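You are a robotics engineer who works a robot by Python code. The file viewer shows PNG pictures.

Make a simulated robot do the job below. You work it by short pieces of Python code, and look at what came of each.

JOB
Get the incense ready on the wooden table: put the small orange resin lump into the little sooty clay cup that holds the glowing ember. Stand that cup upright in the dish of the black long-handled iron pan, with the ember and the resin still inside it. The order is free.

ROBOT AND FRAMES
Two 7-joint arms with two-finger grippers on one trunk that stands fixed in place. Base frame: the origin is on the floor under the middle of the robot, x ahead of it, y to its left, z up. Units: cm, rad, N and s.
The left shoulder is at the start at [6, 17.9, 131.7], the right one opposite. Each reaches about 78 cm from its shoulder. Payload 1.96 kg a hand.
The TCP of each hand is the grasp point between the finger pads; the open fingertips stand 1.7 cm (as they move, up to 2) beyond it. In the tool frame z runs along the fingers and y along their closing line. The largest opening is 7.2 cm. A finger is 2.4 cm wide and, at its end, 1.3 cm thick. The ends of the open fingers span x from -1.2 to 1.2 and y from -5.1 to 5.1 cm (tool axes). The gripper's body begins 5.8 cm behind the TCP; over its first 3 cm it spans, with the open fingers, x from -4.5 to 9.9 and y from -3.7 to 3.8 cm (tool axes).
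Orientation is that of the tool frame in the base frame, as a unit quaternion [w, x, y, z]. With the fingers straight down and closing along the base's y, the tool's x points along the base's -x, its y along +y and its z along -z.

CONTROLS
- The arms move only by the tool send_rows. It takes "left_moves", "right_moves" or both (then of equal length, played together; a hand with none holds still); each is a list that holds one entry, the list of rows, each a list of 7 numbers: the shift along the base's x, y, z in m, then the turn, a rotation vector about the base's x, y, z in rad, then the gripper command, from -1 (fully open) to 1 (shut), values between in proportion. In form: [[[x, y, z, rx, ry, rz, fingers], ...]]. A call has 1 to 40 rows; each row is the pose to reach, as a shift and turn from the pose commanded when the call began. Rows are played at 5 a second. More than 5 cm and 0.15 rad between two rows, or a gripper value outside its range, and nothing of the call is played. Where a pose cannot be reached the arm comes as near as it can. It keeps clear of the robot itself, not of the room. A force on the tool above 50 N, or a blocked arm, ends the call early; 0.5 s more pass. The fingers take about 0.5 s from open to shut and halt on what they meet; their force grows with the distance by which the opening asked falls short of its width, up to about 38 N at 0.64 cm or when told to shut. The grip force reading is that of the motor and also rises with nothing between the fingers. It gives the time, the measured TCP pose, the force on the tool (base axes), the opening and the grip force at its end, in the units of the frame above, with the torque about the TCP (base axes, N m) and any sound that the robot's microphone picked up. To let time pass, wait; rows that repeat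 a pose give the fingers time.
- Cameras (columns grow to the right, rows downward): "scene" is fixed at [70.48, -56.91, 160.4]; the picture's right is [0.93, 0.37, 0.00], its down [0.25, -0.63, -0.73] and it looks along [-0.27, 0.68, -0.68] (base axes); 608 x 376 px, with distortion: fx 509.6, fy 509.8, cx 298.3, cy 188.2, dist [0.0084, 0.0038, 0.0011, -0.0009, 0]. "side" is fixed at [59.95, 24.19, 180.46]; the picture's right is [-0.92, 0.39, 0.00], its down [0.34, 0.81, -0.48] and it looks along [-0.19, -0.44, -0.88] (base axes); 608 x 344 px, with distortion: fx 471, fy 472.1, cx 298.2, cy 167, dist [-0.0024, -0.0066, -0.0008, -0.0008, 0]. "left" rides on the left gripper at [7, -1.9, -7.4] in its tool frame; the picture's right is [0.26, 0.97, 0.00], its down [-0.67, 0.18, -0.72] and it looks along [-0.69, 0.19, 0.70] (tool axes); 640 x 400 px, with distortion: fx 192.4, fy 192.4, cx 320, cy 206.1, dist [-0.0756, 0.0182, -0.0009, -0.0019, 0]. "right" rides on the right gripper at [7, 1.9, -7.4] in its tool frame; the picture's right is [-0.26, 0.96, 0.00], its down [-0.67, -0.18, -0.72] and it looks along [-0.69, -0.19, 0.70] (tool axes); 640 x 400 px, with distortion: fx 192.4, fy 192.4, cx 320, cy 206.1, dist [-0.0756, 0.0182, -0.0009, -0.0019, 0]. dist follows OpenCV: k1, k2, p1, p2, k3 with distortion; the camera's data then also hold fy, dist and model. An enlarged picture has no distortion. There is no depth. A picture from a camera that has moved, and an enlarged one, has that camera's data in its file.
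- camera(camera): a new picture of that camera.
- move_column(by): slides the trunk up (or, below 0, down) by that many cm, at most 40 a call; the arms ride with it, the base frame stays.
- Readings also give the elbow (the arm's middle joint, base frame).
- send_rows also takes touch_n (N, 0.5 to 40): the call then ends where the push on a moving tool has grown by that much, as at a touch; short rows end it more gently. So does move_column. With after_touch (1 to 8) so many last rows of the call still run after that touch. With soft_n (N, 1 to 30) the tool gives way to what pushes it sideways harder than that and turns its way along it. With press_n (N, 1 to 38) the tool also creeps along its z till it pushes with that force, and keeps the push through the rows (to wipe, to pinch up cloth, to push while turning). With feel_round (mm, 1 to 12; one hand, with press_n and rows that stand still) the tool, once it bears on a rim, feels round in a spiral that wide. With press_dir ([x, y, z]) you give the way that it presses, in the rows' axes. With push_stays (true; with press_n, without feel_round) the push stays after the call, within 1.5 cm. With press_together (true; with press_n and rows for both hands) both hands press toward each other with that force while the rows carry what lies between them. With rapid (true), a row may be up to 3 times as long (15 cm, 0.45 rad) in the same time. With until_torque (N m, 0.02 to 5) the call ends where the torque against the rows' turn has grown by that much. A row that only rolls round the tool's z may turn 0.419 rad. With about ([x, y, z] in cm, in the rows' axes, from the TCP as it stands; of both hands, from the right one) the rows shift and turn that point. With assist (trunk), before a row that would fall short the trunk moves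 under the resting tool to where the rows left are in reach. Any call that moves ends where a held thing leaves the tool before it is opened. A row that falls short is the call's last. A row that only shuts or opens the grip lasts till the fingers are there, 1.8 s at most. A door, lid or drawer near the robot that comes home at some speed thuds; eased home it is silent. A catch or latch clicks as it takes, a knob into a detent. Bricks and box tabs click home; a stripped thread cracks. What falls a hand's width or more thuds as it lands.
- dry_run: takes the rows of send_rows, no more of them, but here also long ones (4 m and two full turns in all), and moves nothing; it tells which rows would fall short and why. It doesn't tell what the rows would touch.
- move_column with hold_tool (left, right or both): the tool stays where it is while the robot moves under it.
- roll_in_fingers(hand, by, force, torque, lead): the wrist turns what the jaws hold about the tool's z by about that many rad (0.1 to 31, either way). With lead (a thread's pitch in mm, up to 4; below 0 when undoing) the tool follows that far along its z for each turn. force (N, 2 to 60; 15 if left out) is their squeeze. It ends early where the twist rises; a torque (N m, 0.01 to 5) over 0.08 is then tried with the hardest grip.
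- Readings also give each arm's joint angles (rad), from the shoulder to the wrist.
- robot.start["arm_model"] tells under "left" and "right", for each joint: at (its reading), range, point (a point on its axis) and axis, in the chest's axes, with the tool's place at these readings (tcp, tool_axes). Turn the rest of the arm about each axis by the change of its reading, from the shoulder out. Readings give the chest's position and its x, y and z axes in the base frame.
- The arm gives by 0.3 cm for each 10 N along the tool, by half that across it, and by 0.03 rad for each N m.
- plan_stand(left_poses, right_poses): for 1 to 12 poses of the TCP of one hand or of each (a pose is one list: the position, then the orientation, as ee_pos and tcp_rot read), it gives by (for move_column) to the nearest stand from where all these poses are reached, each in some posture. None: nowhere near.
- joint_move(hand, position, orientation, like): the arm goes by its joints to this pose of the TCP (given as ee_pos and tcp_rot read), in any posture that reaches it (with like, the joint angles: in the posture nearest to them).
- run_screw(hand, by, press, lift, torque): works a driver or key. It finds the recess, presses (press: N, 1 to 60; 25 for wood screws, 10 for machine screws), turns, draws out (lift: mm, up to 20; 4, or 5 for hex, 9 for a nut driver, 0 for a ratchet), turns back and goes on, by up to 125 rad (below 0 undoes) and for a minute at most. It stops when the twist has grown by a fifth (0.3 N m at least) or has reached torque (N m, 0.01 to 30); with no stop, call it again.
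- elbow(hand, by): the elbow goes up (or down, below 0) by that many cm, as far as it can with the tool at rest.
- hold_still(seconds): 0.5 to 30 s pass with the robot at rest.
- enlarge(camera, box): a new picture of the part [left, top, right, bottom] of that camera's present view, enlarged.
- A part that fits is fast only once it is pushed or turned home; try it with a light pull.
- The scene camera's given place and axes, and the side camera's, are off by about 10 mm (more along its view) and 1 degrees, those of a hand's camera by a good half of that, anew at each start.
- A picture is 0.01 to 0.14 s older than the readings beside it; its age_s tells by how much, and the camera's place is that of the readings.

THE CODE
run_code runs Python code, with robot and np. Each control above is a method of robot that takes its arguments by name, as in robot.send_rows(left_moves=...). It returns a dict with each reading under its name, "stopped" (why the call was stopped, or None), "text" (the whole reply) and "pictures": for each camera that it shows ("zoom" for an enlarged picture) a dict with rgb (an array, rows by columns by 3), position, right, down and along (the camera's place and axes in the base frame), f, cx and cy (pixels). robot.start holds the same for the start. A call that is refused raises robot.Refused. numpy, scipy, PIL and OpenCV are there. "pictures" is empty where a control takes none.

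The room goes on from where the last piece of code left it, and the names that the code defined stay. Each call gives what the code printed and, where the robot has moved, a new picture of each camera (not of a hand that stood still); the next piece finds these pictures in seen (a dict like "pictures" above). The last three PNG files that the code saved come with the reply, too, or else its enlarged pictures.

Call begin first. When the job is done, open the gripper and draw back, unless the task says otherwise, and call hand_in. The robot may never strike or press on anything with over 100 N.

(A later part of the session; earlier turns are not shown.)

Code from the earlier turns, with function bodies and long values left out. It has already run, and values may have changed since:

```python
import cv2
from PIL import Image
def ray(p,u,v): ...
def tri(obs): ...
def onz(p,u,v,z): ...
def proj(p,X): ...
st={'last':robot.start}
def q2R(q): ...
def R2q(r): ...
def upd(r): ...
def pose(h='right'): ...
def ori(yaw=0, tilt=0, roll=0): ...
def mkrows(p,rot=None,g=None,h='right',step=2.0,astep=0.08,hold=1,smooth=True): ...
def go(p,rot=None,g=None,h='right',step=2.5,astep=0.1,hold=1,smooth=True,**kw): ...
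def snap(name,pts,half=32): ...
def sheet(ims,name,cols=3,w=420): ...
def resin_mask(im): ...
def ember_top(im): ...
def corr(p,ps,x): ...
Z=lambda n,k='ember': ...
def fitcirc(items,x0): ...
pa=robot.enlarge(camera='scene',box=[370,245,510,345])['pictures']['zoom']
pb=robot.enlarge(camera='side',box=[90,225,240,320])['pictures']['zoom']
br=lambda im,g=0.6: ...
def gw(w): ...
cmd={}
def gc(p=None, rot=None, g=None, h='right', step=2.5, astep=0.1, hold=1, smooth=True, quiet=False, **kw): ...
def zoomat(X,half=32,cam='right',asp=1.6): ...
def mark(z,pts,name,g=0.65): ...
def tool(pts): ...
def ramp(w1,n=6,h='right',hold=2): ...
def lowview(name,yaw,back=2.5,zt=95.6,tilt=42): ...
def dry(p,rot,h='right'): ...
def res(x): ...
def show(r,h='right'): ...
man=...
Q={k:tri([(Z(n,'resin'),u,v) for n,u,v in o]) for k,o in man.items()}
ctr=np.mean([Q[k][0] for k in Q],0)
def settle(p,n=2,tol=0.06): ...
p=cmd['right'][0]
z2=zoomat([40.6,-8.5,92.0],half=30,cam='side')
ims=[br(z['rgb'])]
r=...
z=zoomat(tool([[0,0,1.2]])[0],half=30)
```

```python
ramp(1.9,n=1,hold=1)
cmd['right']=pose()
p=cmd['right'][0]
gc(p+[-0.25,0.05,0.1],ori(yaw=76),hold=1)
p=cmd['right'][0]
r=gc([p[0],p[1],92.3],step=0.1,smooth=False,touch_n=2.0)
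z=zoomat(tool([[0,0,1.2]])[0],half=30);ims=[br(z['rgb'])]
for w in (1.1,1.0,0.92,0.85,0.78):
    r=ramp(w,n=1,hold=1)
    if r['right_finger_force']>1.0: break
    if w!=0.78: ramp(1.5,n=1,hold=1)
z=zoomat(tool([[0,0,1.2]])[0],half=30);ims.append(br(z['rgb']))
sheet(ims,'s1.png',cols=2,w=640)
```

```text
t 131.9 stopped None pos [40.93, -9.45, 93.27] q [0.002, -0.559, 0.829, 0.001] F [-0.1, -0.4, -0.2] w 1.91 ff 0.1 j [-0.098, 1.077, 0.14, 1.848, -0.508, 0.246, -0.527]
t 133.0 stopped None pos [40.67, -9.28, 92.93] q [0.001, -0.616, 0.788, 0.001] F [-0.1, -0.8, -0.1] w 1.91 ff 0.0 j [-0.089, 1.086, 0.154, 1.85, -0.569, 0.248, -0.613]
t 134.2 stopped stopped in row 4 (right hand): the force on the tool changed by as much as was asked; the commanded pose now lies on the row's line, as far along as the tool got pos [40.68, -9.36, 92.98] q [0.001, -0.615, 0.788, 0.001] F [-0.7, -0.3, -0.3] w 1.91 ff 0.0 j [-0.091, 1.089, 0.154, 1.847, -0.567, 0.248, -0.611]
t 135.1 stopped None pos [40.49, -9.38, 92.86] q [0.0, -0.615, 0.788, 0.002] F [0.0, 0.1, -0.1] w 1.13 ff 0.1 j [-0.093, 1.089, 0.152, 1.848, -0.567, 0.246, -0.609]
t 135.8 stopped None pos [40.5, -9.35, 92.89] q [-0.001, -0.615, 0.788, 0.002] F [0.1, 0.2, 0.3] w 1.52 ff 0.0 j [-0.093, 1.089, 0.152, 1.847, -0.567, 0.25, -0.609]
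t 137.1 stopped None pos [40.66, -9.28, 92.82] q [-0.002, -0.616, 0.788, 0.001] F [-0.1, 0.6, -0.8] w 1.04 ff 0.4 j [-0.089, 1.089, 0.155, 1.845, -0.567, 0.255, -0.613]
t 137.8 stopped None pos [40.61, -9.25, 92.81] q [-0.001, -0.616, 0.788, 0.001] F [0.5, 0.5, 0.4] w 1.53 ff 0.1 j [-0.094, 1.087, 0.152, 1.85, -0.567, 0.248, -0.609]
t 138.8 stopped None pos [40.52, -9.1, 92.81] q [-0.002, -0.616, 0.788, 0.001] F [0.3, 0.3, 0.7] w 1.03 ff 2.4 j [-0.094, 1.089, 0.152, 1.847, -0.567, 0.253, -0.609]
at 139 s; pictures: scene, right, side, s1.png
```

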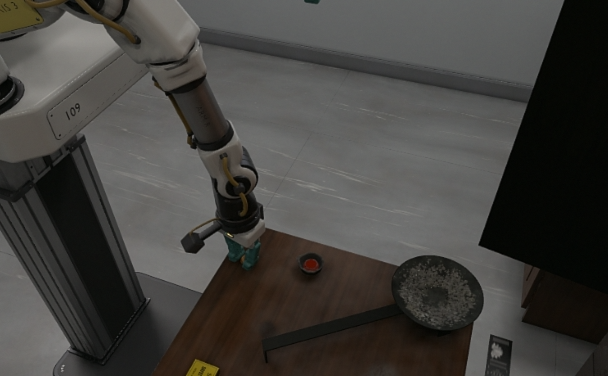

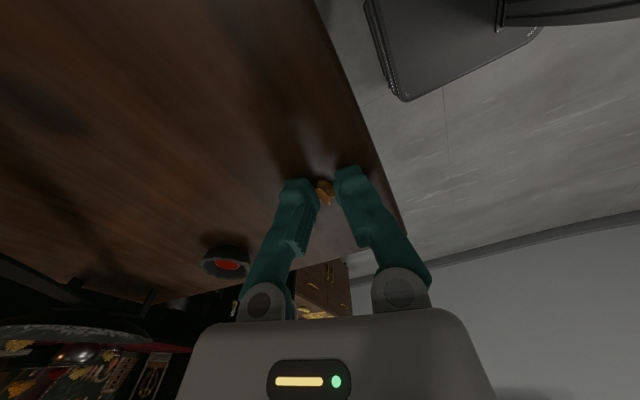

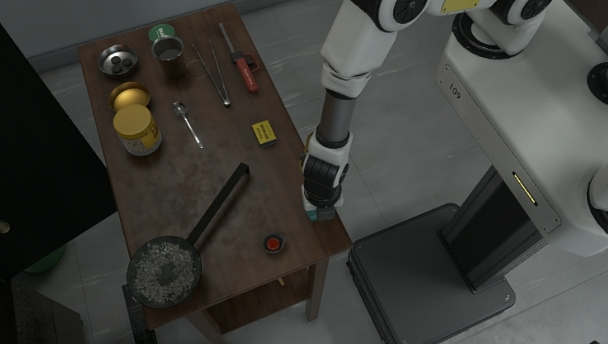

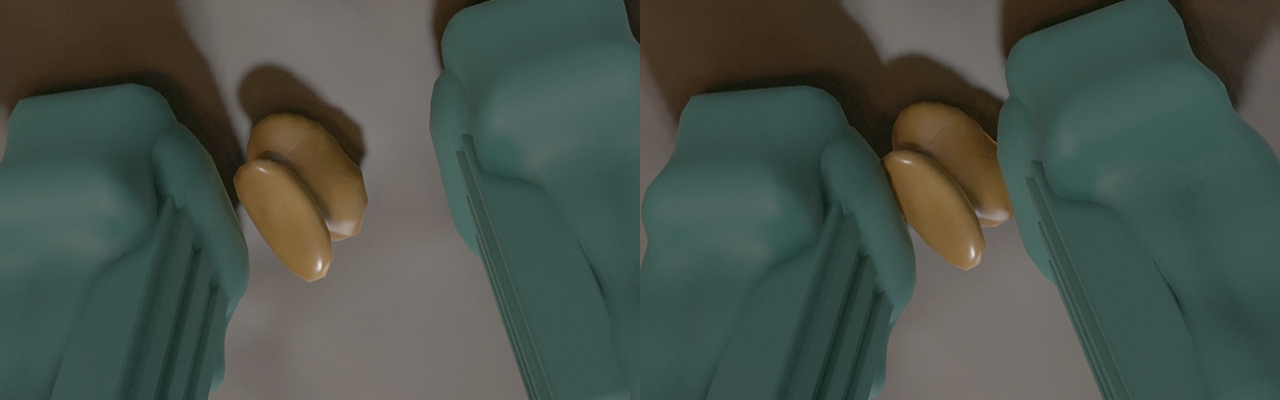

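```python
ims=[]
r=gc(cmd['right'][0]+[0,0,0.6],step=0.45,hold=0)
z=zoomat(tool([[0,0,1.2]])[0],half=30);ims.append(br(z['rgb']))
r=upd(robot.hold_still(seconds=1));show(r)
z=zoomat(tool([[0,0,1.2]])[0],half=30);ims.append(br(z['rgb']))
sheet(ims,'s1.png',cols=2,w=640)
```

```text
t 139.6 stopped None pos [40.45, -9.29, 93.62] q [-0.002, -0.616, 0.788, 0.001] F [0.3, -0.1, -1.1] w 1.03 ff 1.9 j [-0.087, 1.063, 0.159, 1.866, -0.565, 0.26, -0.613]
t 140.6 stopped None pos [40.47, -9.29, 93.61] q [-0.002, -0.616, 0.788, 0.001] F [0.2, -0.1, 0.0] w 1.03 ff 2.6 j [-0.086, 1.063, 0.159, 1.866, -0.565, 0.26, -0.613]
at 141 s; pictures: scene, right, side, s1.png
```

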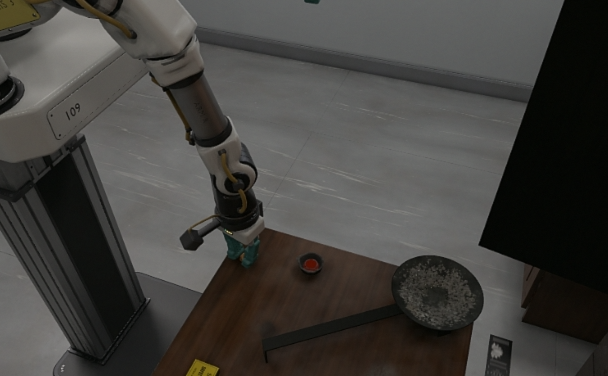

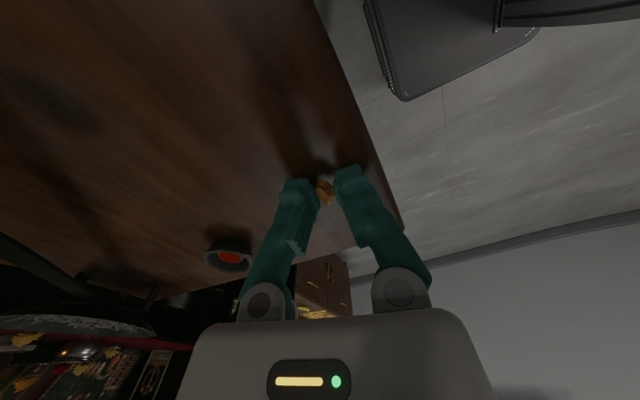

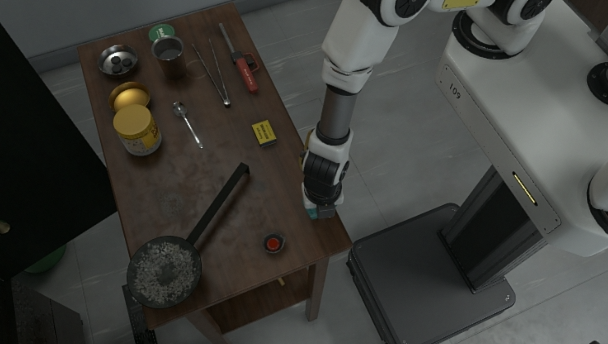

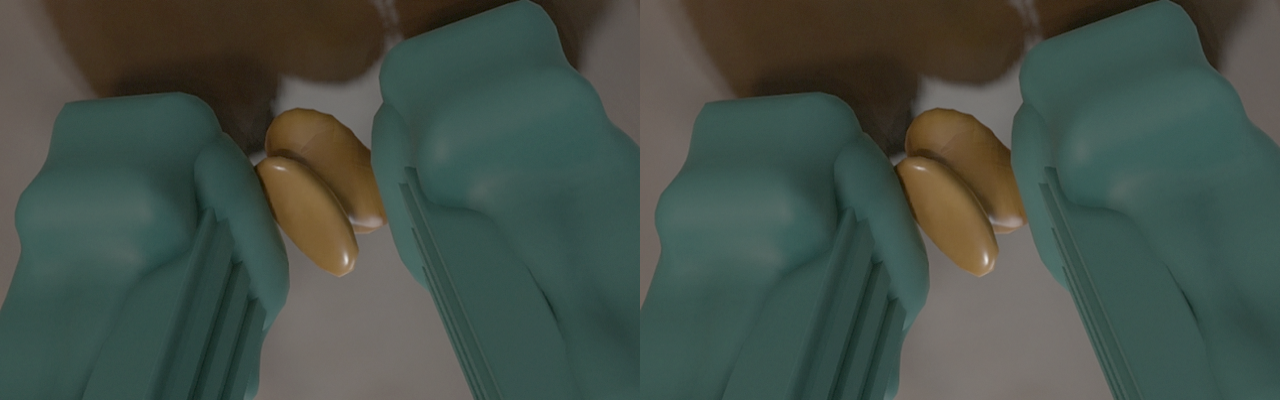

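```python
rot=cmd['right'][1]
t=dry([51.8,-6.7,95.8],rot)
r=gc([45.5,-8.2,94.0],step=1.2,hold=0)
if not r['stopped']: r=gc([46.5,-8.0,96.0],step=0.8,hold=0)
if not r['stopped'] and 'every row' in t: r=gc([51.8,-6.7,95.8],step=1.2,hold=2)
z=zoomat(tool([[0,0,2.6]])[0],half=45)
th=np.linspace(0,2*np.pi,16,endpoint=False)
ring=lambda c,r,zz:np.stack([c[0]+r*np.cos(th),c[1]+r*np.sin(th),0*th+zz],1)
mark(z,np.vstack([ring([51.8,-6.7],2.11,92.78),[[51.84,-6.7,92.19]],[[pose()[0][0],pose()[0][1],92.19]]]),'s1.png')
z2=zoomat([52.3,-6,93.5],half=30,cam='side');mark(z2,[],'s2.png')
z2=zoomat([52.3,-6,93.5],half=30,cam='scene');mark(z2,[],'s3.png')
```

```text
DRY every row is in reach
t 142.4 stopped None pos [45.46, -8.05, 94.01] q [-0.001, -0.616, 0.788, 0.001] F [0.4, -0.3, 0.8] w 1.03 ff 2.8 j [-0.038, 1.134, 0.236, 1.653, -0.541, 0.419, -0.684]
t 143.8 stopped None pos [46.52, -8.05, 95.94] q [0.0, -0.616, 0.788, 0.001] F [-0.1, 0.0, -0.2] w 1.03 ff 2.8 j [-0.016, 1.093, 0.262, 1.648, -0.527, 0.471, -0.709]
t 145.7 stopped None pos [51.63, -6.6, 95.69] q [-0.001, -0.616, 0.788, 0.001] F [0.3, 0.3, 0.1] w 1.03 ff 2.9 j [-0.023, 1.227, 0.311, 1.351, -0.499, 0.641, -0.785]
at 146 s; pictures: scene, right, side, s1.png, s2.png, s3.png
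```

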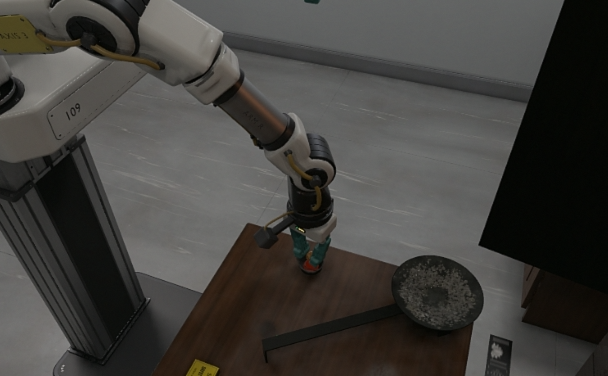

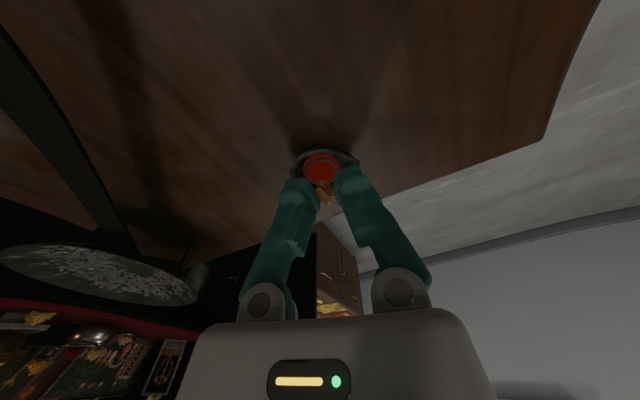

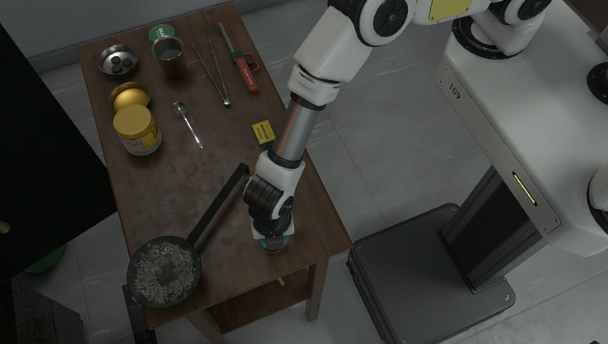

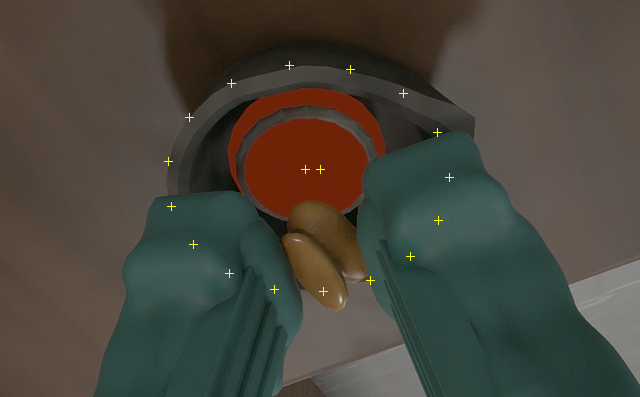

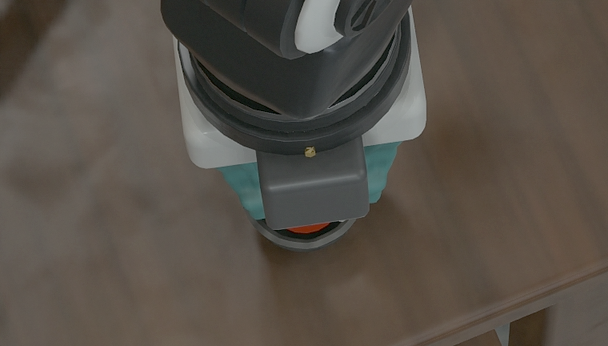

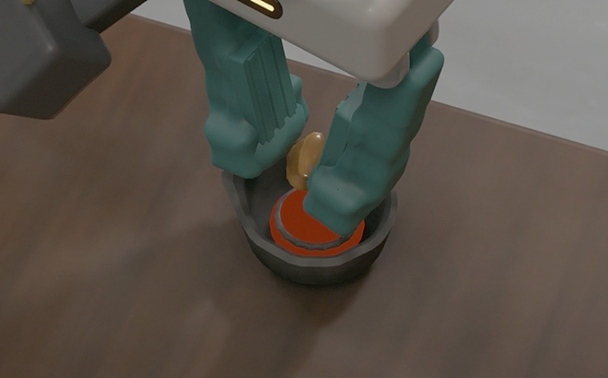

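```python
e=np.array([51.82,-6.68,94.98])-pose()[0]
r=gc(cmd['right'][0]+e,step=0.2,smooth=False,hold=1,touch_n=2.0)
z=zoomat(tool([[0,0,2.0]])[0],half=45);ims=[br(z['rgb'])]
z2=zoomat([52.3,-6,93.2],half=30,cam='scene');ims.append(br(z2['rgb']))
sheet(ims,'s1.png',cols=2,w=640)
```

```text
t 146.9 stopped None pos [52.02, -6.73, 94.87] q [-0.001, -0.616, 0.788, 0.001] F [-0.7, 1.1, 0.9] w 1.03 ff 2.8 j [-0.023, 1.26, 0.309, 1.311, -0.499, 0.646, -0.796]
at 147 s; pictures: scene, right, side, s1.png
```

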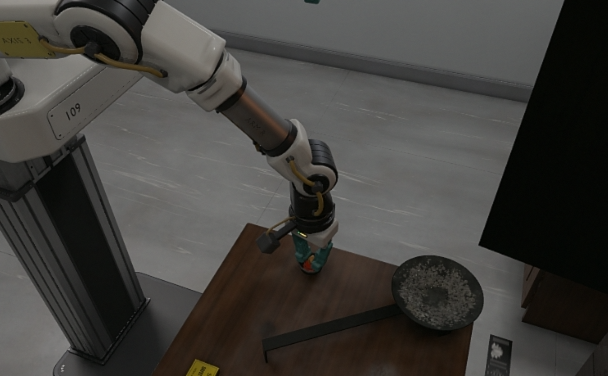

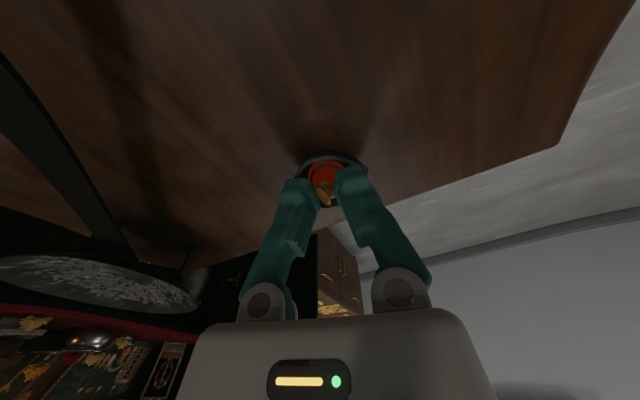

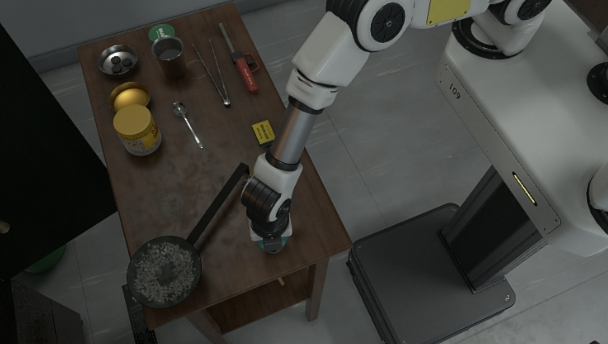

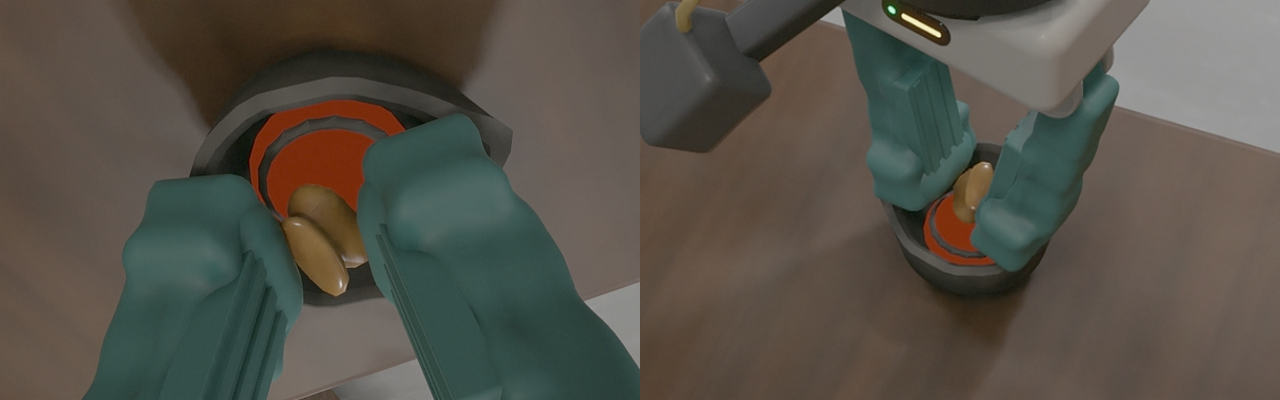

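```python
gc(cmd['right'][0]+[-0.15,0.0,0.03],hold=1)
ramp(1.5,n=1,hold=3)
z=zoomat(tool([[0,0,2.0]])[0],half=45);ims=[br(z['rgb'])]
gc(cmd['right'][0]+[0,0,4],step=1.2,hold=1)
z=zoomat([51.8,-6.7,92.5],half=30);ims.append(br(z['rgb']))
z2=zoomat([52.3,-6,93.0],half=24,cam='scene');ims.append(br(z2['rgb']))
sheet(ims,'s1.png',cols=2,w=640)
```

```text
t 147.4 stopped None pos [51.91, -6.84, 94.84] q [0.0, -0.616, 0.788, 0.001] F [-0.3, 1.1, 0.1] w 1.03 ff 2.3 j [-0.023, 1.255, 0.307, 1.323, -0.501, 0.637, -0.792]
t 148.6 stopped None pos [51.93, -6.82, 94.85] q [-0.001, -0.616, 0.788, 0.001] F [0.4, -0.3, -0.2] w 1.49 ff 0.0 j [-0.023, 1.255, 0.307, 1.321, -0.499, 0.641, -0.792]
t 150.0 stopped None pos [51.83, -6.67, 98.96] q [-0.001, -0.616, 0.788, 0.001] F [-0.4, 0.2, -0.1] w 1.49 ff 0.1 j [-0.003, 1.134, 0.328, 1.408, -0.482, 0.679, -0.792]
at 150 s; pictures: scene, right, side, s1.png
```

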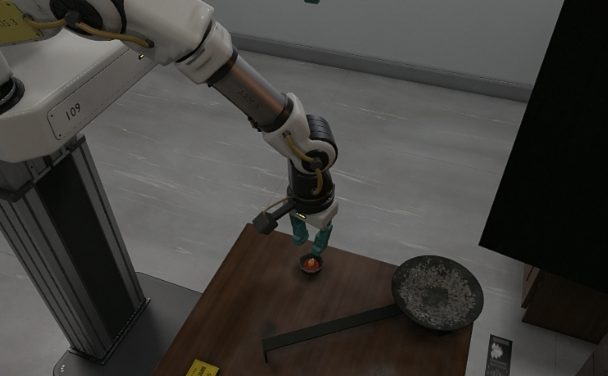

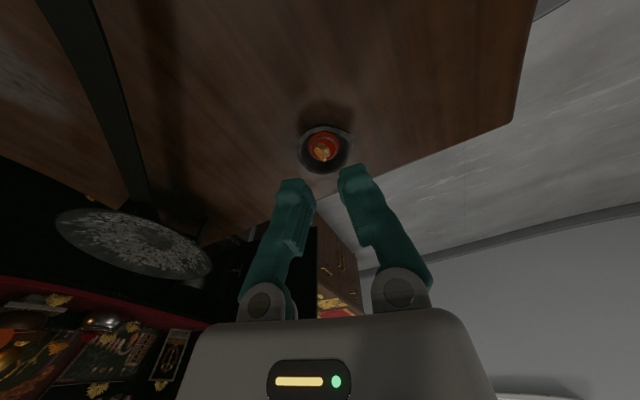

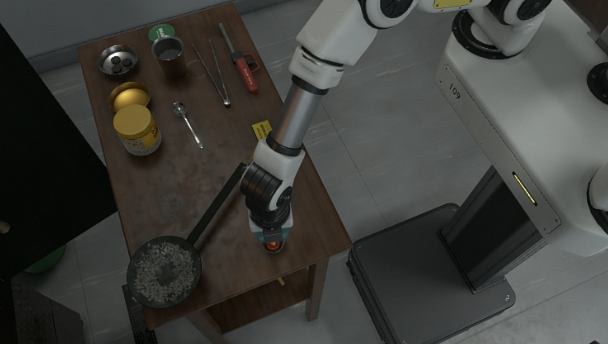

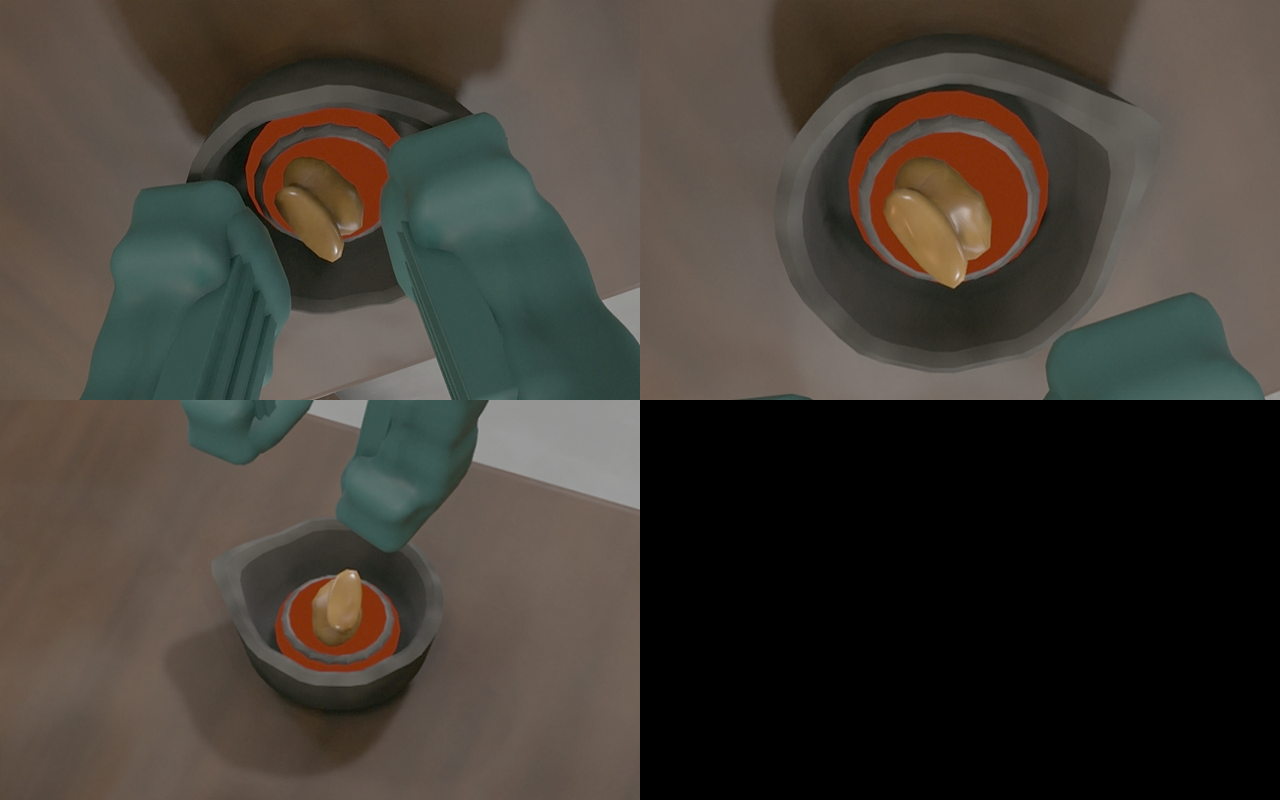

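```python
def gd(p,rot,**kw):
    t=dry(p,rot,kw.get('h','right'))
    if 'every row' not in t: raise RuntimeError('not in reach')
    return gc(p,rot,**kw)
PP={'pan':[72.3,-7.8,96.5]}
def snap2(name,half=60):
    z=zoomat(PP['pan'],half=half);pv[name]=z;return z
pv={}
gd([52,-7,104],ori(yaw=35,tilt=15),g=-1,hold=1)
gd([58,-16,106],ori(yaw=25,tilt=32),hold=2);snap2('a')
gd([58,-1,106],ori(yaw=-15,tilt=32),hold=2);snap2('b')
gd([64,-8,107],ori(yaw=5,tilt=38),hold=2);snap2('c',75)
Image.fromarray(np.vstack([np.hstack([br(pv['a']['rgb'])[:390],br(pv['b']['rgb'])[:390]]),np.hstack([br(pv['c']['rgb'])[:390],br(pv['c']['rgb'])[:390]*0])])).save('s1.png')
print([pv[k]['rgb'].shape for k in pv])
```

```text
DRY every row is in reach
t 153.0 stopped None pos [52.01, -6.99, 103.87] q [0.122, -0.3, 0.945, 0.04] F [0.0, -0.6, -0.7] w 7.16 ff 0.0 j [0.021, 0.892, 0.258, 1.698, -0.232, 0.346, -0.284]
DRY every row is in reach
t 155.0 stopped None pos [58.2, -16.16, 105.87] q [0.267, -0.211, 0.939, 0.059] F [0.0, -0.2, 0.4] w 7.16 ff 0.1 j [0.415, 0.944, 0.443, 1.684, -0.223, 0.106, -0.452]
DRY every row is in reach
t 158.3 stopped None pos [58.04, -0.95, 105.93] q [0.273, 0.122, 0.954, -0.036] F [0.7, -0.7, 0.1] w 7.16 ff 0.1 j [-0.883, 1.094, -0.63, 1.506, 0.419, 0.283, 0.539]
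DRY every row is in reach
t 160.0 stopped None pos [64.1, -7.93, 107.1] q [0.324, -0.043, 0.945, 0.013] F [0.6, 0.4, -0.2] w 7.16 ff 0.1 j [-0.274, 0.991, -0.122, 1.457, 0.162, 0.038, -0.009]
[(397, 640, 3), (397, 640, 3), (397, 640, 3)]
at 160 s; pictures: scene, right, side, s1.png
```

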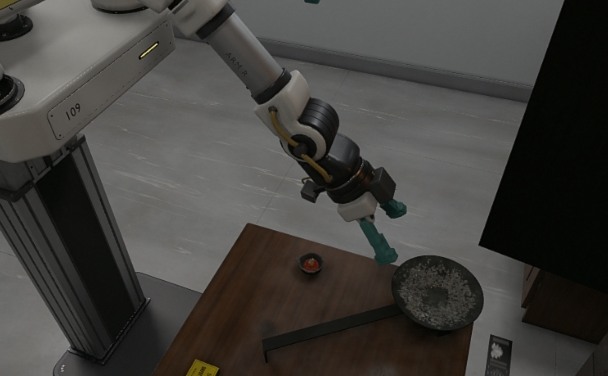

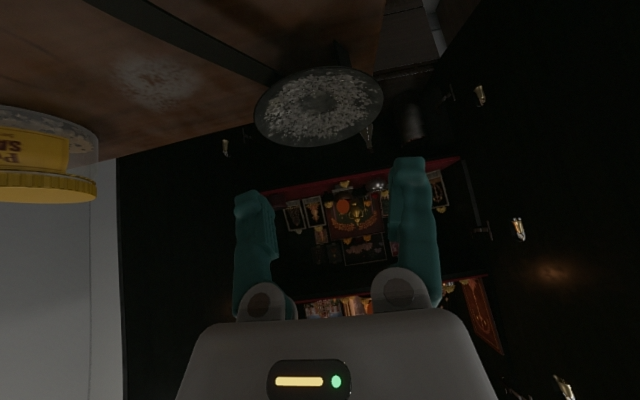

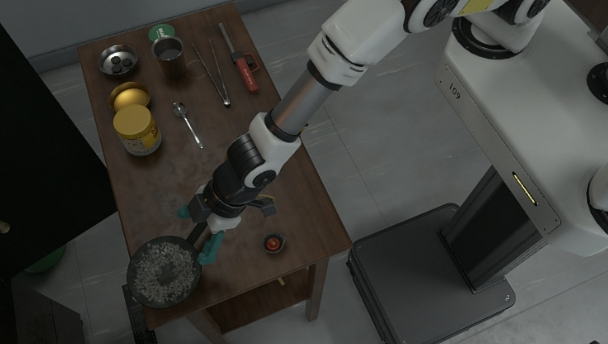

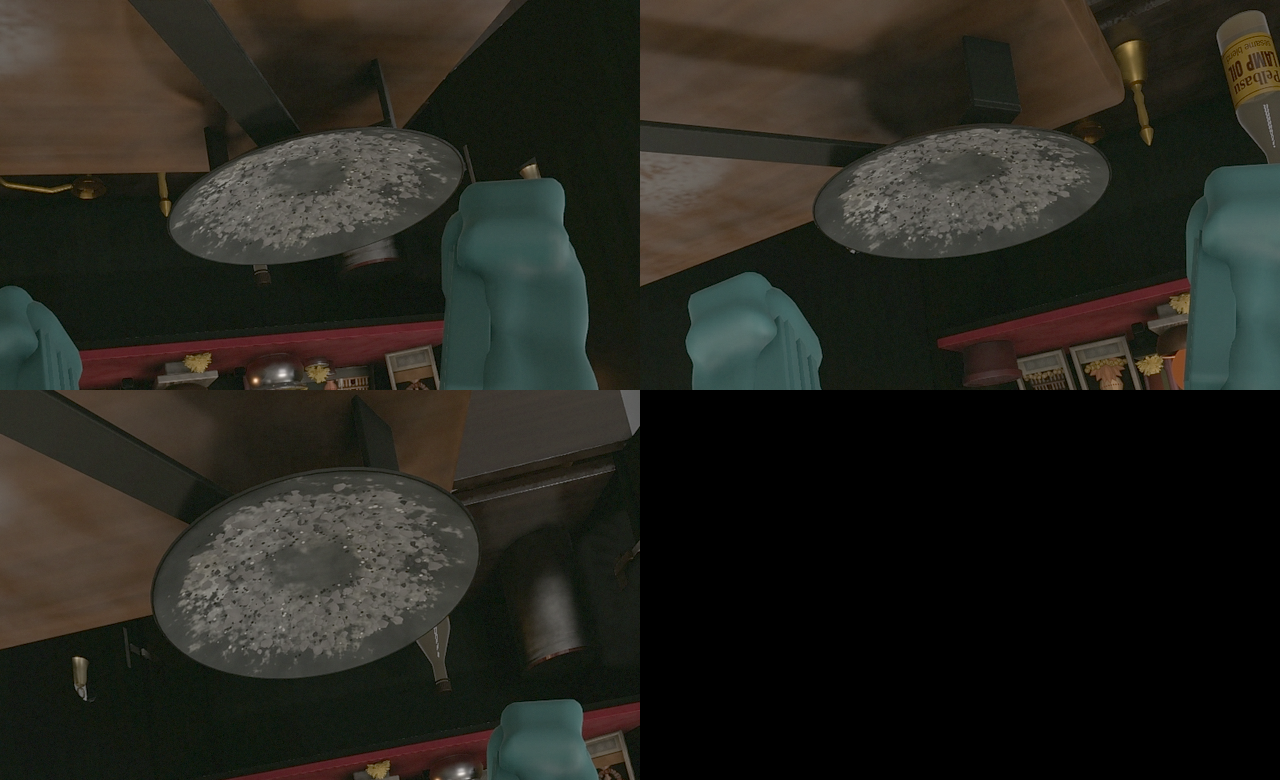

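```python
prim={'a':[(167,223),(185,251),(245,265),(320,257),(400,231),(450,198),(466,166),(440,137),(385,126),(300,131),(230,160),(185,192)],
'b':[(u-640,v) for u,v in [(813,210),(835,243),(915,259),(1000,249),(1070,222),(1111,175),(1085,141),(990,124),(900,140),(840,172)]],
'c':[(u,v-390) for u,v in [(151,600),(175,648),(265,679),(350,668),(420,638),(480,553),(455,497),(390,471),(340,467),(260,481),(190,523)]]}
print('pan rim',fitcirc([(pv[n],p) for n,p in prim.items()],[72.3,-7.8,97,7]))
print('centre',tri([(pv['a'],305,176),(pv['b'],330,168),(pv['c'],316,176)]))
print('centre with fixed',tri([(pa,286,195),(pb,310,178)]))
print('rim fixed',fitcirc([(pa,[(121,155),(150,82),(255,39),(380,72),(468,205),(430,290),(335,323),(210,290),(140,220)]),(pb,[(165,195),(200,105),(320,39),(405,73),(437,155),(395,245),(280,304),(195,270)])],[73,-7,97,7]))
# plane-sweep of the middle
cx=fitcirc([(pv[n],p) for n,p in prim.items()],[72.3,-7.8,97,7])[0]
def ortho(p,zz,c,h=3,s=0.05):
    gx,gy=np.meshgrid(np.arange(-h,h,s)+c[0],np.arange(-h,h,s)+c[1])
    u=proj(p,np.stack([gx.ravel(),gy.ravel(),np.full(gx.size,zz)],1)).reshape(*gx.shape,2).astype(np.float32)
    return cv2.remap(p['rgb'],u[...,0],u[...,1],cv2.INTER_LINEAR)
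for zz in np.arange(94.4,97.1,0.2):
    o=[cv2.GaussianBlur(ortho(pv[k],zz,cx).mean(2),(0,0),2).ravel() for k in 'abc']
    C=np.corrcoef(o);print(round(zz,1),C[0,1].round(2),C[0,2].round(2),C[1,2].round(2))
Image.fromarray(np.hstack([br(ortho(pv[k],95.6,cx,h=7.5,s=0.035)) for k in 'abc'])).save('s1.png')
```

```text
pan rim (array([72.61, -7.86, 96.48,  6.78]), np.float64(0.09852880231843233))
centre (array([73.29, -7.59, 94.29]), [0.08, 0.05, 0.12])
centre with fixed (array([72.95, -7.04, 95.5 ]), [0.12, 0.12])
rim fixed (array([72.93, -7.15, 97.18,  6.66]), np.float64(0.14712117032663136))
94.4 0.15 0.28 0.67
94.6 0.4 0.54 0.82
94.8 0.62 0.79 0.88
95.0 0.68 0.9 0.8
95.2 0.55 0.81 0.68
95.4 0.43 0.66 0.59
95.6 0.3 0.55 0.5
95.8 0.2 0.51 0.43
96.0 0.08 0.45 0.35
96.2 0.03 0.36 0.27
96.4 -0.05 0.24 0.2
96.6 0.01 0.12 0.11
96.8 0.1 0.12 0.1
97.0 0.1 0.18 0.16
at 160 s; pictures: s1.png
```

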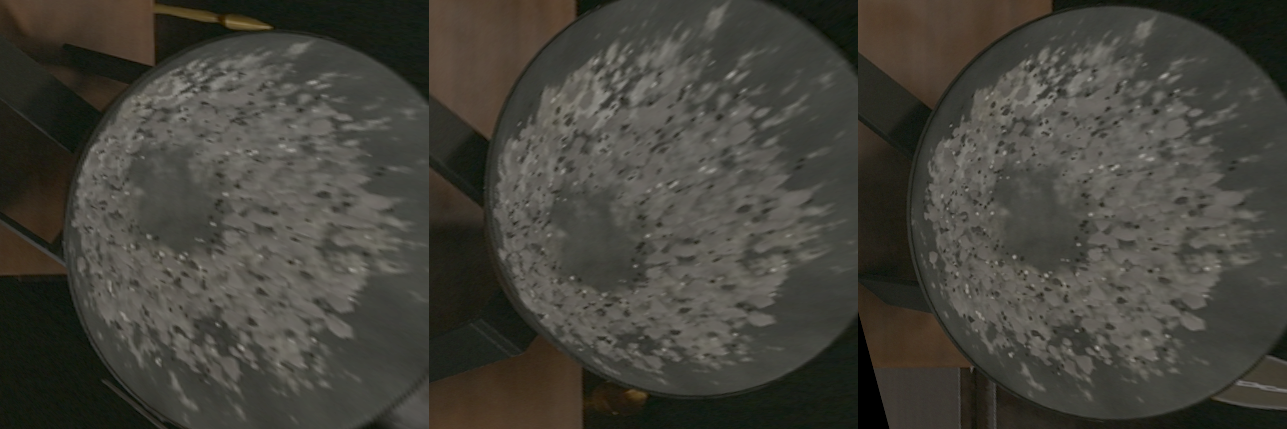

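```python
c0=np.array([72.55,-7.85]);s_=0.05;h_=6.5
gx,gy=np.meshgrid(np.arange(-h_,h_,s_),np.arange(-h_,h_,s_));rr=np.hypot(gx,gy)
zs=np.arange(94.3,96.8,0.05);sc={}
for zz in zs:
    o=[ortho(pv[k],zz,c0,h=h_,s=s_).mean(2).astype(np.float32) for k in 'abc']
    o=[cv2.GaussianBlur(i,(0,0),1.5)-cv2.GaussianBlur(i,(0,0),10) for i in o]
    for r0 in (1.0,2,2.5,3,3.5,4,4.5,5):
        m=(abs(rr-r0)<0.35)&(gx>-2.5)
        C=np.corrcoef([i[m] for i in o]);sc.setdefault(r0,[]).append((C[0,1]+C[0,2]+C[1,2])/3)
for r0 in sc: print(r0,zs[np.argmax(sc[r0])].round(2),np.max(sc[r0]).round(2))
gd([56,-8,116],ori(yaw=8,tilt=38))
r=upd(robot.move_column(by=-13));print(r['text'])
cmd['right']=pose();cmd['left']=pose('left')
for tl in (32,35,38,42):
    print(tl);dry([72.3,-7.9,97.6],ori(yaw=8,tilt=tl))
```

```text
1.0 94.6 0.64
2 94.8 0.57
2.5 94.85 0.52
3 95.0 0.49
3.5 95.1 0.5
4 95.2 0.46
4.5 95.4 0.45
5 95.6 0.46
DRY every row is in reach
t 162.1 stopped None pos [56.0, -8.05, 115.78] q [0.323, -0.068, 0.944, 0.02] F [1.1, 0.6, -0.1] w 7.16 ff 0.1 j [-0.297, 0.552, -0.106, 1.916, 0.124, 0.019, -0.044]
time_s: 164.3
left_ee_pos: [38.02, 32.95, 108.92]
left_tcp_rot: [0.001, 0.0, 1.0, 0.003]
left_force: [0.0, 0.2, 0.3]
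left_ft_torque: [-0.01, 0.02, 0.02]
left_grip_width: 1.28
left_finger_force: 0.1
left_joint angles: [1.023, 0.234, 0.634, 2.056, -0.18, 0.901, -0.293]
left_elbow: [12.74, 24.43, 144.4]
right_ee_pos: [56.08, -8.13, 102.99]
right_tcp_rot: [0.322, -0.07, 0.944, 0.02]
right_force: [0.2, -0.3, -0.1]
right_ft_torque: [0.01, 0.02, 0.01]
right_grip_width: 7.16
right_finger_force: 0.2
right_joint angles: [-0.29, 0.55, -0.096, 1.915, -0.122, 0.023, 0.199]
right_elbow: [22.73, -13.17, 140.06]
trunk travel left (down, up): [-73.4, 25.6]
chest position: [0.24, 0.03, 118.79]
chest axes: [[1.0, 0.0, -0.0016], [0.0, 1.0, -0.0007], [0.0016, 0.0007, 1.0]]
stops so far: 1
32
DRY every row is in reach
35
DRY every row is in reach
38
DRY every row is in reach
42
DRY every row is in reach
at 164 s; pictures: scene, right, left, side
```

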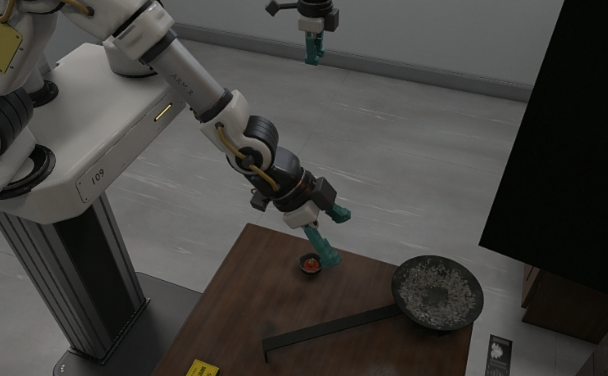

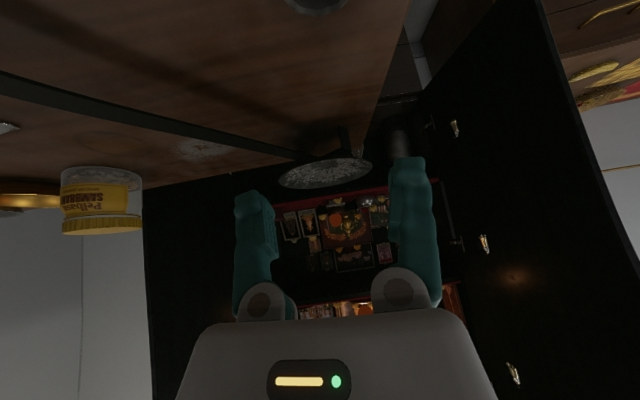

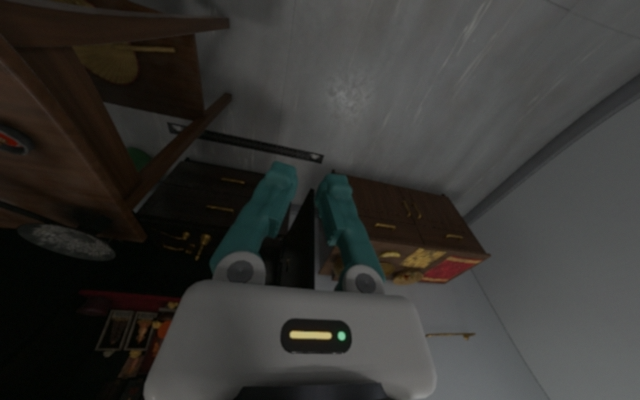

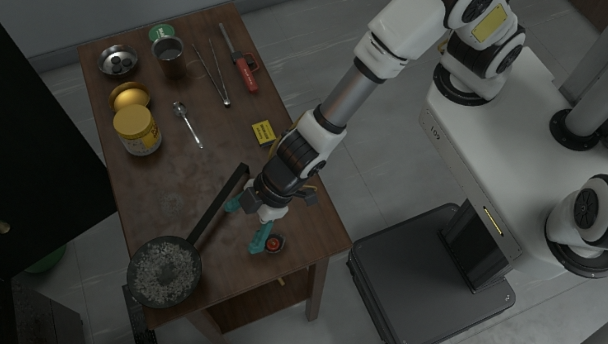

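```python
RC=ori(yaw=8,tilt=36)
gd([51.0,-6.8,98.5],RC,g=gw(6.0),hold=1)
z=zoomat([51.8,-6.7,92.3],half=40);mark(z,ring([51.8,-6.7],2.11,92.78),'s1.png')
t=dry([51.74,-6.7,93.8],RC)
e=np.array([51.74,-6.7,95.0])-pose()[0]
gc(cmd['right'][0]+e,step=1.0,hold=1,touch_n=3)
e=np.array([51.74,-6.7,93.8])-pose()[0]
gc(cmd['right'][0]+e,step=0.4,hold=2,touch_n=2.5)
z=zoomat([51.8,-6.7,92.3],half=55);mark(z,ring([51.8,-6.7],2.11,92.78),'s2.png')
z2=zoomat([48,-6,94.0],half=55,cam='scene');mark(z2,[],'s3.png')
```

```text
DRY every row is in reach
t 165.7 stopped None pos [51.04, -6.69, 98.36] q [0.308, -0.064, 0.949, 0.023] F [-0.4, 0.4, -0.3] w 5.99 ff 0.1 j [-0.464, 0.581, -0.208, 2.086, -0.038, -0.138, 0.232]
DRY every row is in reach
t 167.8 stopped None pos [51.75, -6.81, 94.97] q [0.308, -0.065, 0.949, 0.024] F [-0.6, 0.3, 0.6] w 5.99 ff 0.0 j [-0.44, 0.702, -0.187, 2.03, -0.037, -0.202, 0.239]
t 169.4 stopped None pos [51.71, -6.77, 93.95] q [0.308, -0.065, 0.949, 0.024] F [-0.3, 0.2, -0.2] w 5.99 ff 0.1 j [-0.436, 0.737, -0.183, 2.018, -0.033, -0.227, 0.241]
at 169 s; pictures: scene, right, side, s1.png, s2.png, s3.png
```

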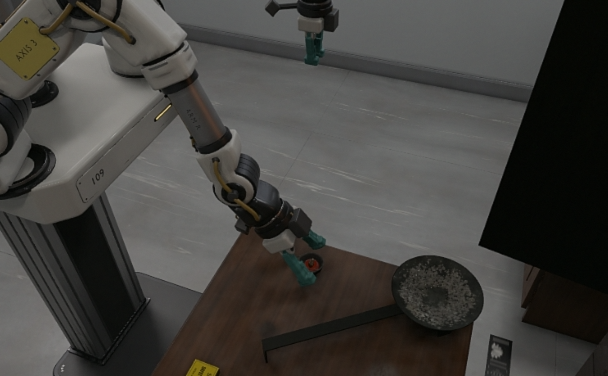

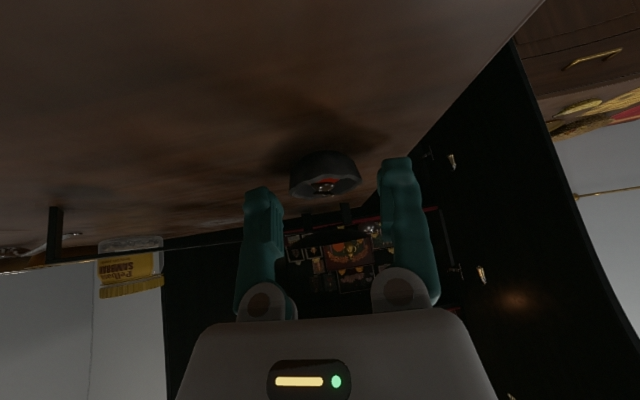

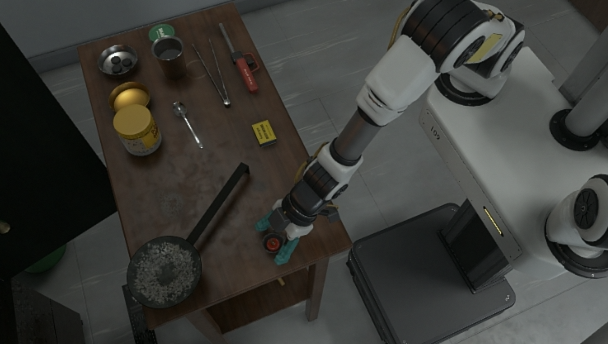

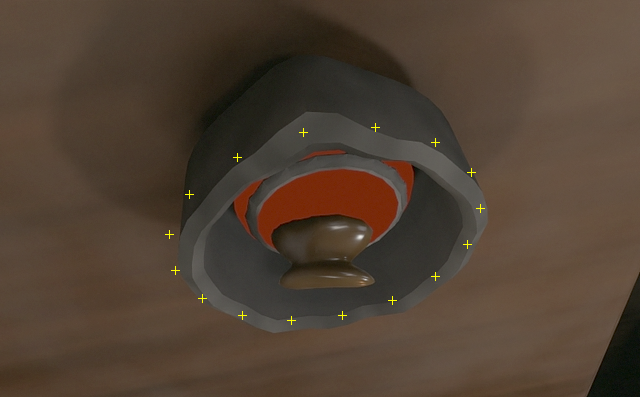

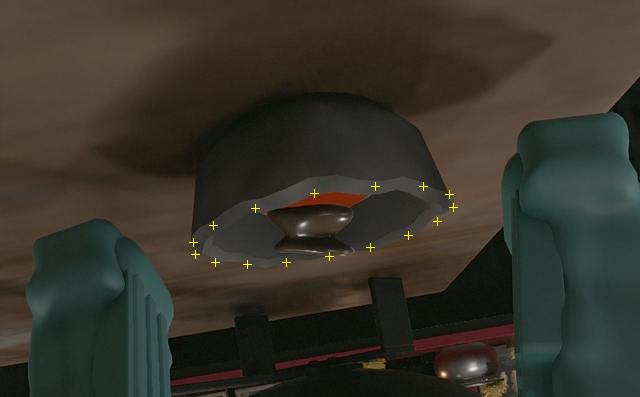

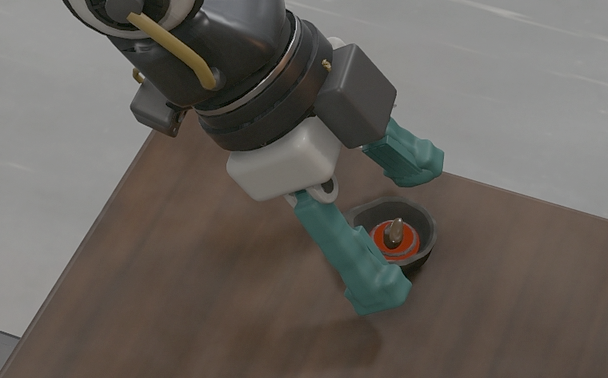

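```python
gc(cmd['right'][0]+[0.03,0.05,-0.18],hold=1)
ramp(4.8,n=2,hold=0)
for w in (4.15,4.03,3.92,3.8):
    r=ramp(w,n=1,hold=2)
    if r['right_finger_force']>3.0: break
    if w!=3.8: ramp(4.7,n=1,hold=1)
z=zoomat([51.8,-6.7,92.3],half=50);mark(z,[],'s2.png')
z2=zoomat([52.4,-6,93.0],half=26,cam='side');mark(z2,[],'s3.png')
```

```text
t 170.0 stopped None pos [51.82, -6.78, 93.59] q [0.308, -0.065, 0.949, 0.024] F [0.1, 0.0, -0.5] w 5.99 ff 0.1 j [-0.438, 0.745, -0.183, 2.014, -0.03, -0.23, 0.241]
t 171.0 stopped None pos [51.81, -6.73, 93.58] q [0.309, -0.063, 0.949, 0.023] F [-0.6, -0.3, 0.0] w 4.77 ff 0.1 j [-0.442, 0.745, -0.187, 2.014, -0.028, -0.232, 0.239]
t 172.2 stopped None pos [51.87, -6.76, 93.62] q [0.309, -0.064, 0.949, 0.022] F [-0.6, -0.6, -0.3] w 4.16 ff 0.0 j [-0.442, 0.745, -0.187, 2.012, -0.028, -0.227, 0.239]
t 173.0 stopped None pos [51.79, -6.75, 93.63] q [0.308, -0.064, 0.949, 0.022] F [-0.5, 0.1, -0.4] w 4.65 ff 0.1 j [-0.445, 0.744, -0.188, 2.016, -0.026, -0.227, 0.239]
t 174.7 stopped None pos [51.86, -6.79, 93.55] q [0.309, -0.064, 0.949, 0.022] F [0.2, -0.6, 0.3] w 4.09 ff 1.0 j [-0.445, 0.747, -0.188, 2.012, -0.026, -0.23, 0.237]
t 175.5 stopped None pos [51.8, -6.77, 93.59] q [0.307, -0.063, 0.949, 0.025] F [-0.3, 0.6, -0.6] w 4.67 ff 0.0 j [-0.429, 0.744, -0.176, 2.014, -0.035, -0.229, 0.241]
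t 176.5 stopped None pos [51.81, -6.74, 93.6] q [0.306, -0.063, 0.95, 0.025] F [-0.4, 0.6, -1.1] w 4.11 ff 6.4 j [-0.431, 0.744, -0.176, 2.014, -0.033, -0.227, 0.241]
at 177 s; pictures: scene, right, side, s2.png, s3.png
```

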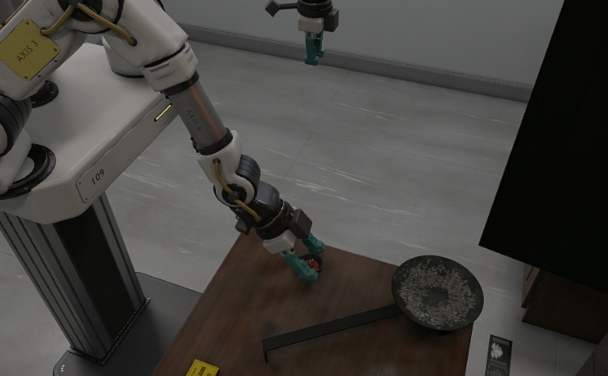

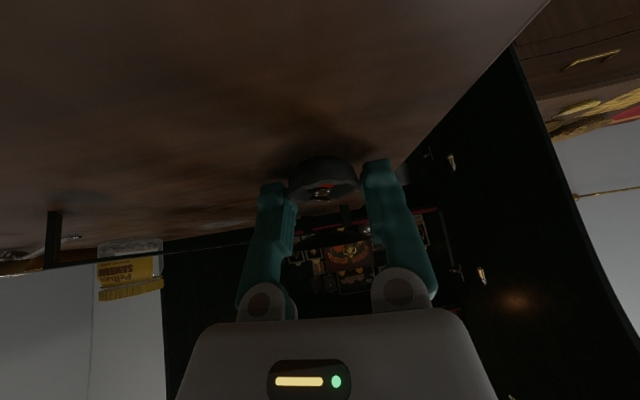

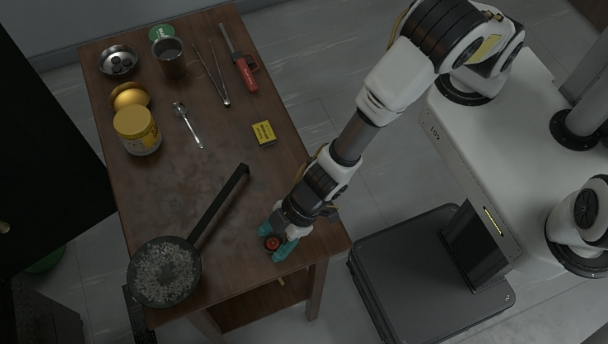

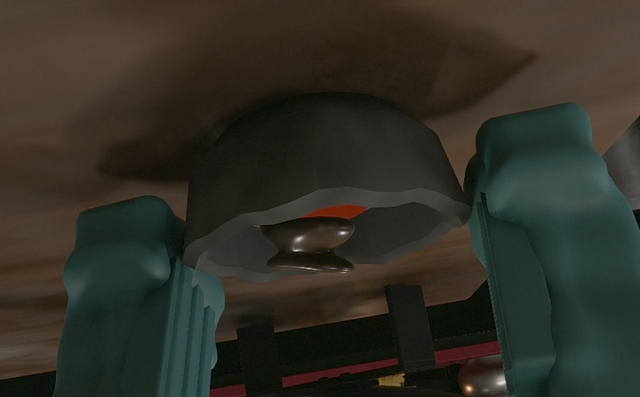

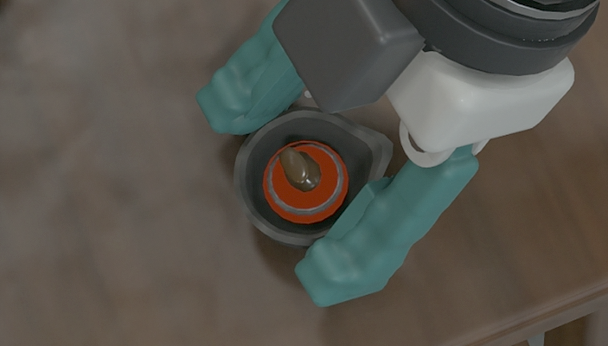

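```python
ramp(4.7,n=1,hold=1)
gc(cmd['right'][0]+[0.0,0.0,0.2],hold=1)
r=ramp(3.92,n=1,hold=2)
pg=pose()
z=zoomat(tool([[0.4,0,1.2]])[0],half=50);ims=[br(z['rgb'])];zgrip=z
r=gc(cmd['right'][0]+[0,0,1.0],step=0.4,hold=2)
r=upd(robot.hold_still(seconds=1));show(r)
z=zoomat(tool([[0.4,0,1.2]])[0],half=50);ims.append(br(z['rgb']))
sheet(ims,'s1.png',cols=2,w=640)
z2=zoomat([52.4,-6,94.0],half=26,cam='side');mark(z2,[],'s3.png')
```

```text
t 177.3 stopped None pos [51.83, -6.8, 93.6] q [0.309, -0.063, 0.948, 0.026] F [0.8, 0.9, 0.4] w 4.75 ff 0.0 j [-0.429, 0.744, -0.176, 2.018, -0.035, -0.237, 0.241]
t 177.8 stopped None pos [51.78, -6.62, 93.93] q [0.31, -0.063, 0.948, 0.026] F [0.2, -0.6, 0.3] w 4.75 ff 0.0 j [-0.431, 0.74, -0.178, 2.018, -0.033, -0.236, 0.241]
t 179.2 stopped None pos [51.79, -6.63, 93.95] q [0.309, -0.063, 0.948, 0.025] F [0.0, -0.4, -0.2] w 4.13 ff 10.4 j [-0.431, 0.74, -0.176, 2.018, -0.035, -0.232, 0.241]
t 180.5 stopped None pos [51.6, -6.83, 94.7] q [0.309, -0.063, 0.948, 0.025] F [0.9, -0.1, -0.3] w 4.13 ff 9.9 j [-0.431, 0.709, -0.178, 2.03, -0.037, -0.215, 0.237]
t 181.5 stopped None pos [51.6, -6.83, 94.7] q [0.309, -0.063, 0.948, 0.025] F [-0.2, -0.4, 0.2] w 4.13 ff 10.8 j [-0.431, 0.709, -0.178, 2.03, -0.037, -0.215, 0.237]
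at 182 s; pictures: scene, right, side, s1.png, s3.png
```

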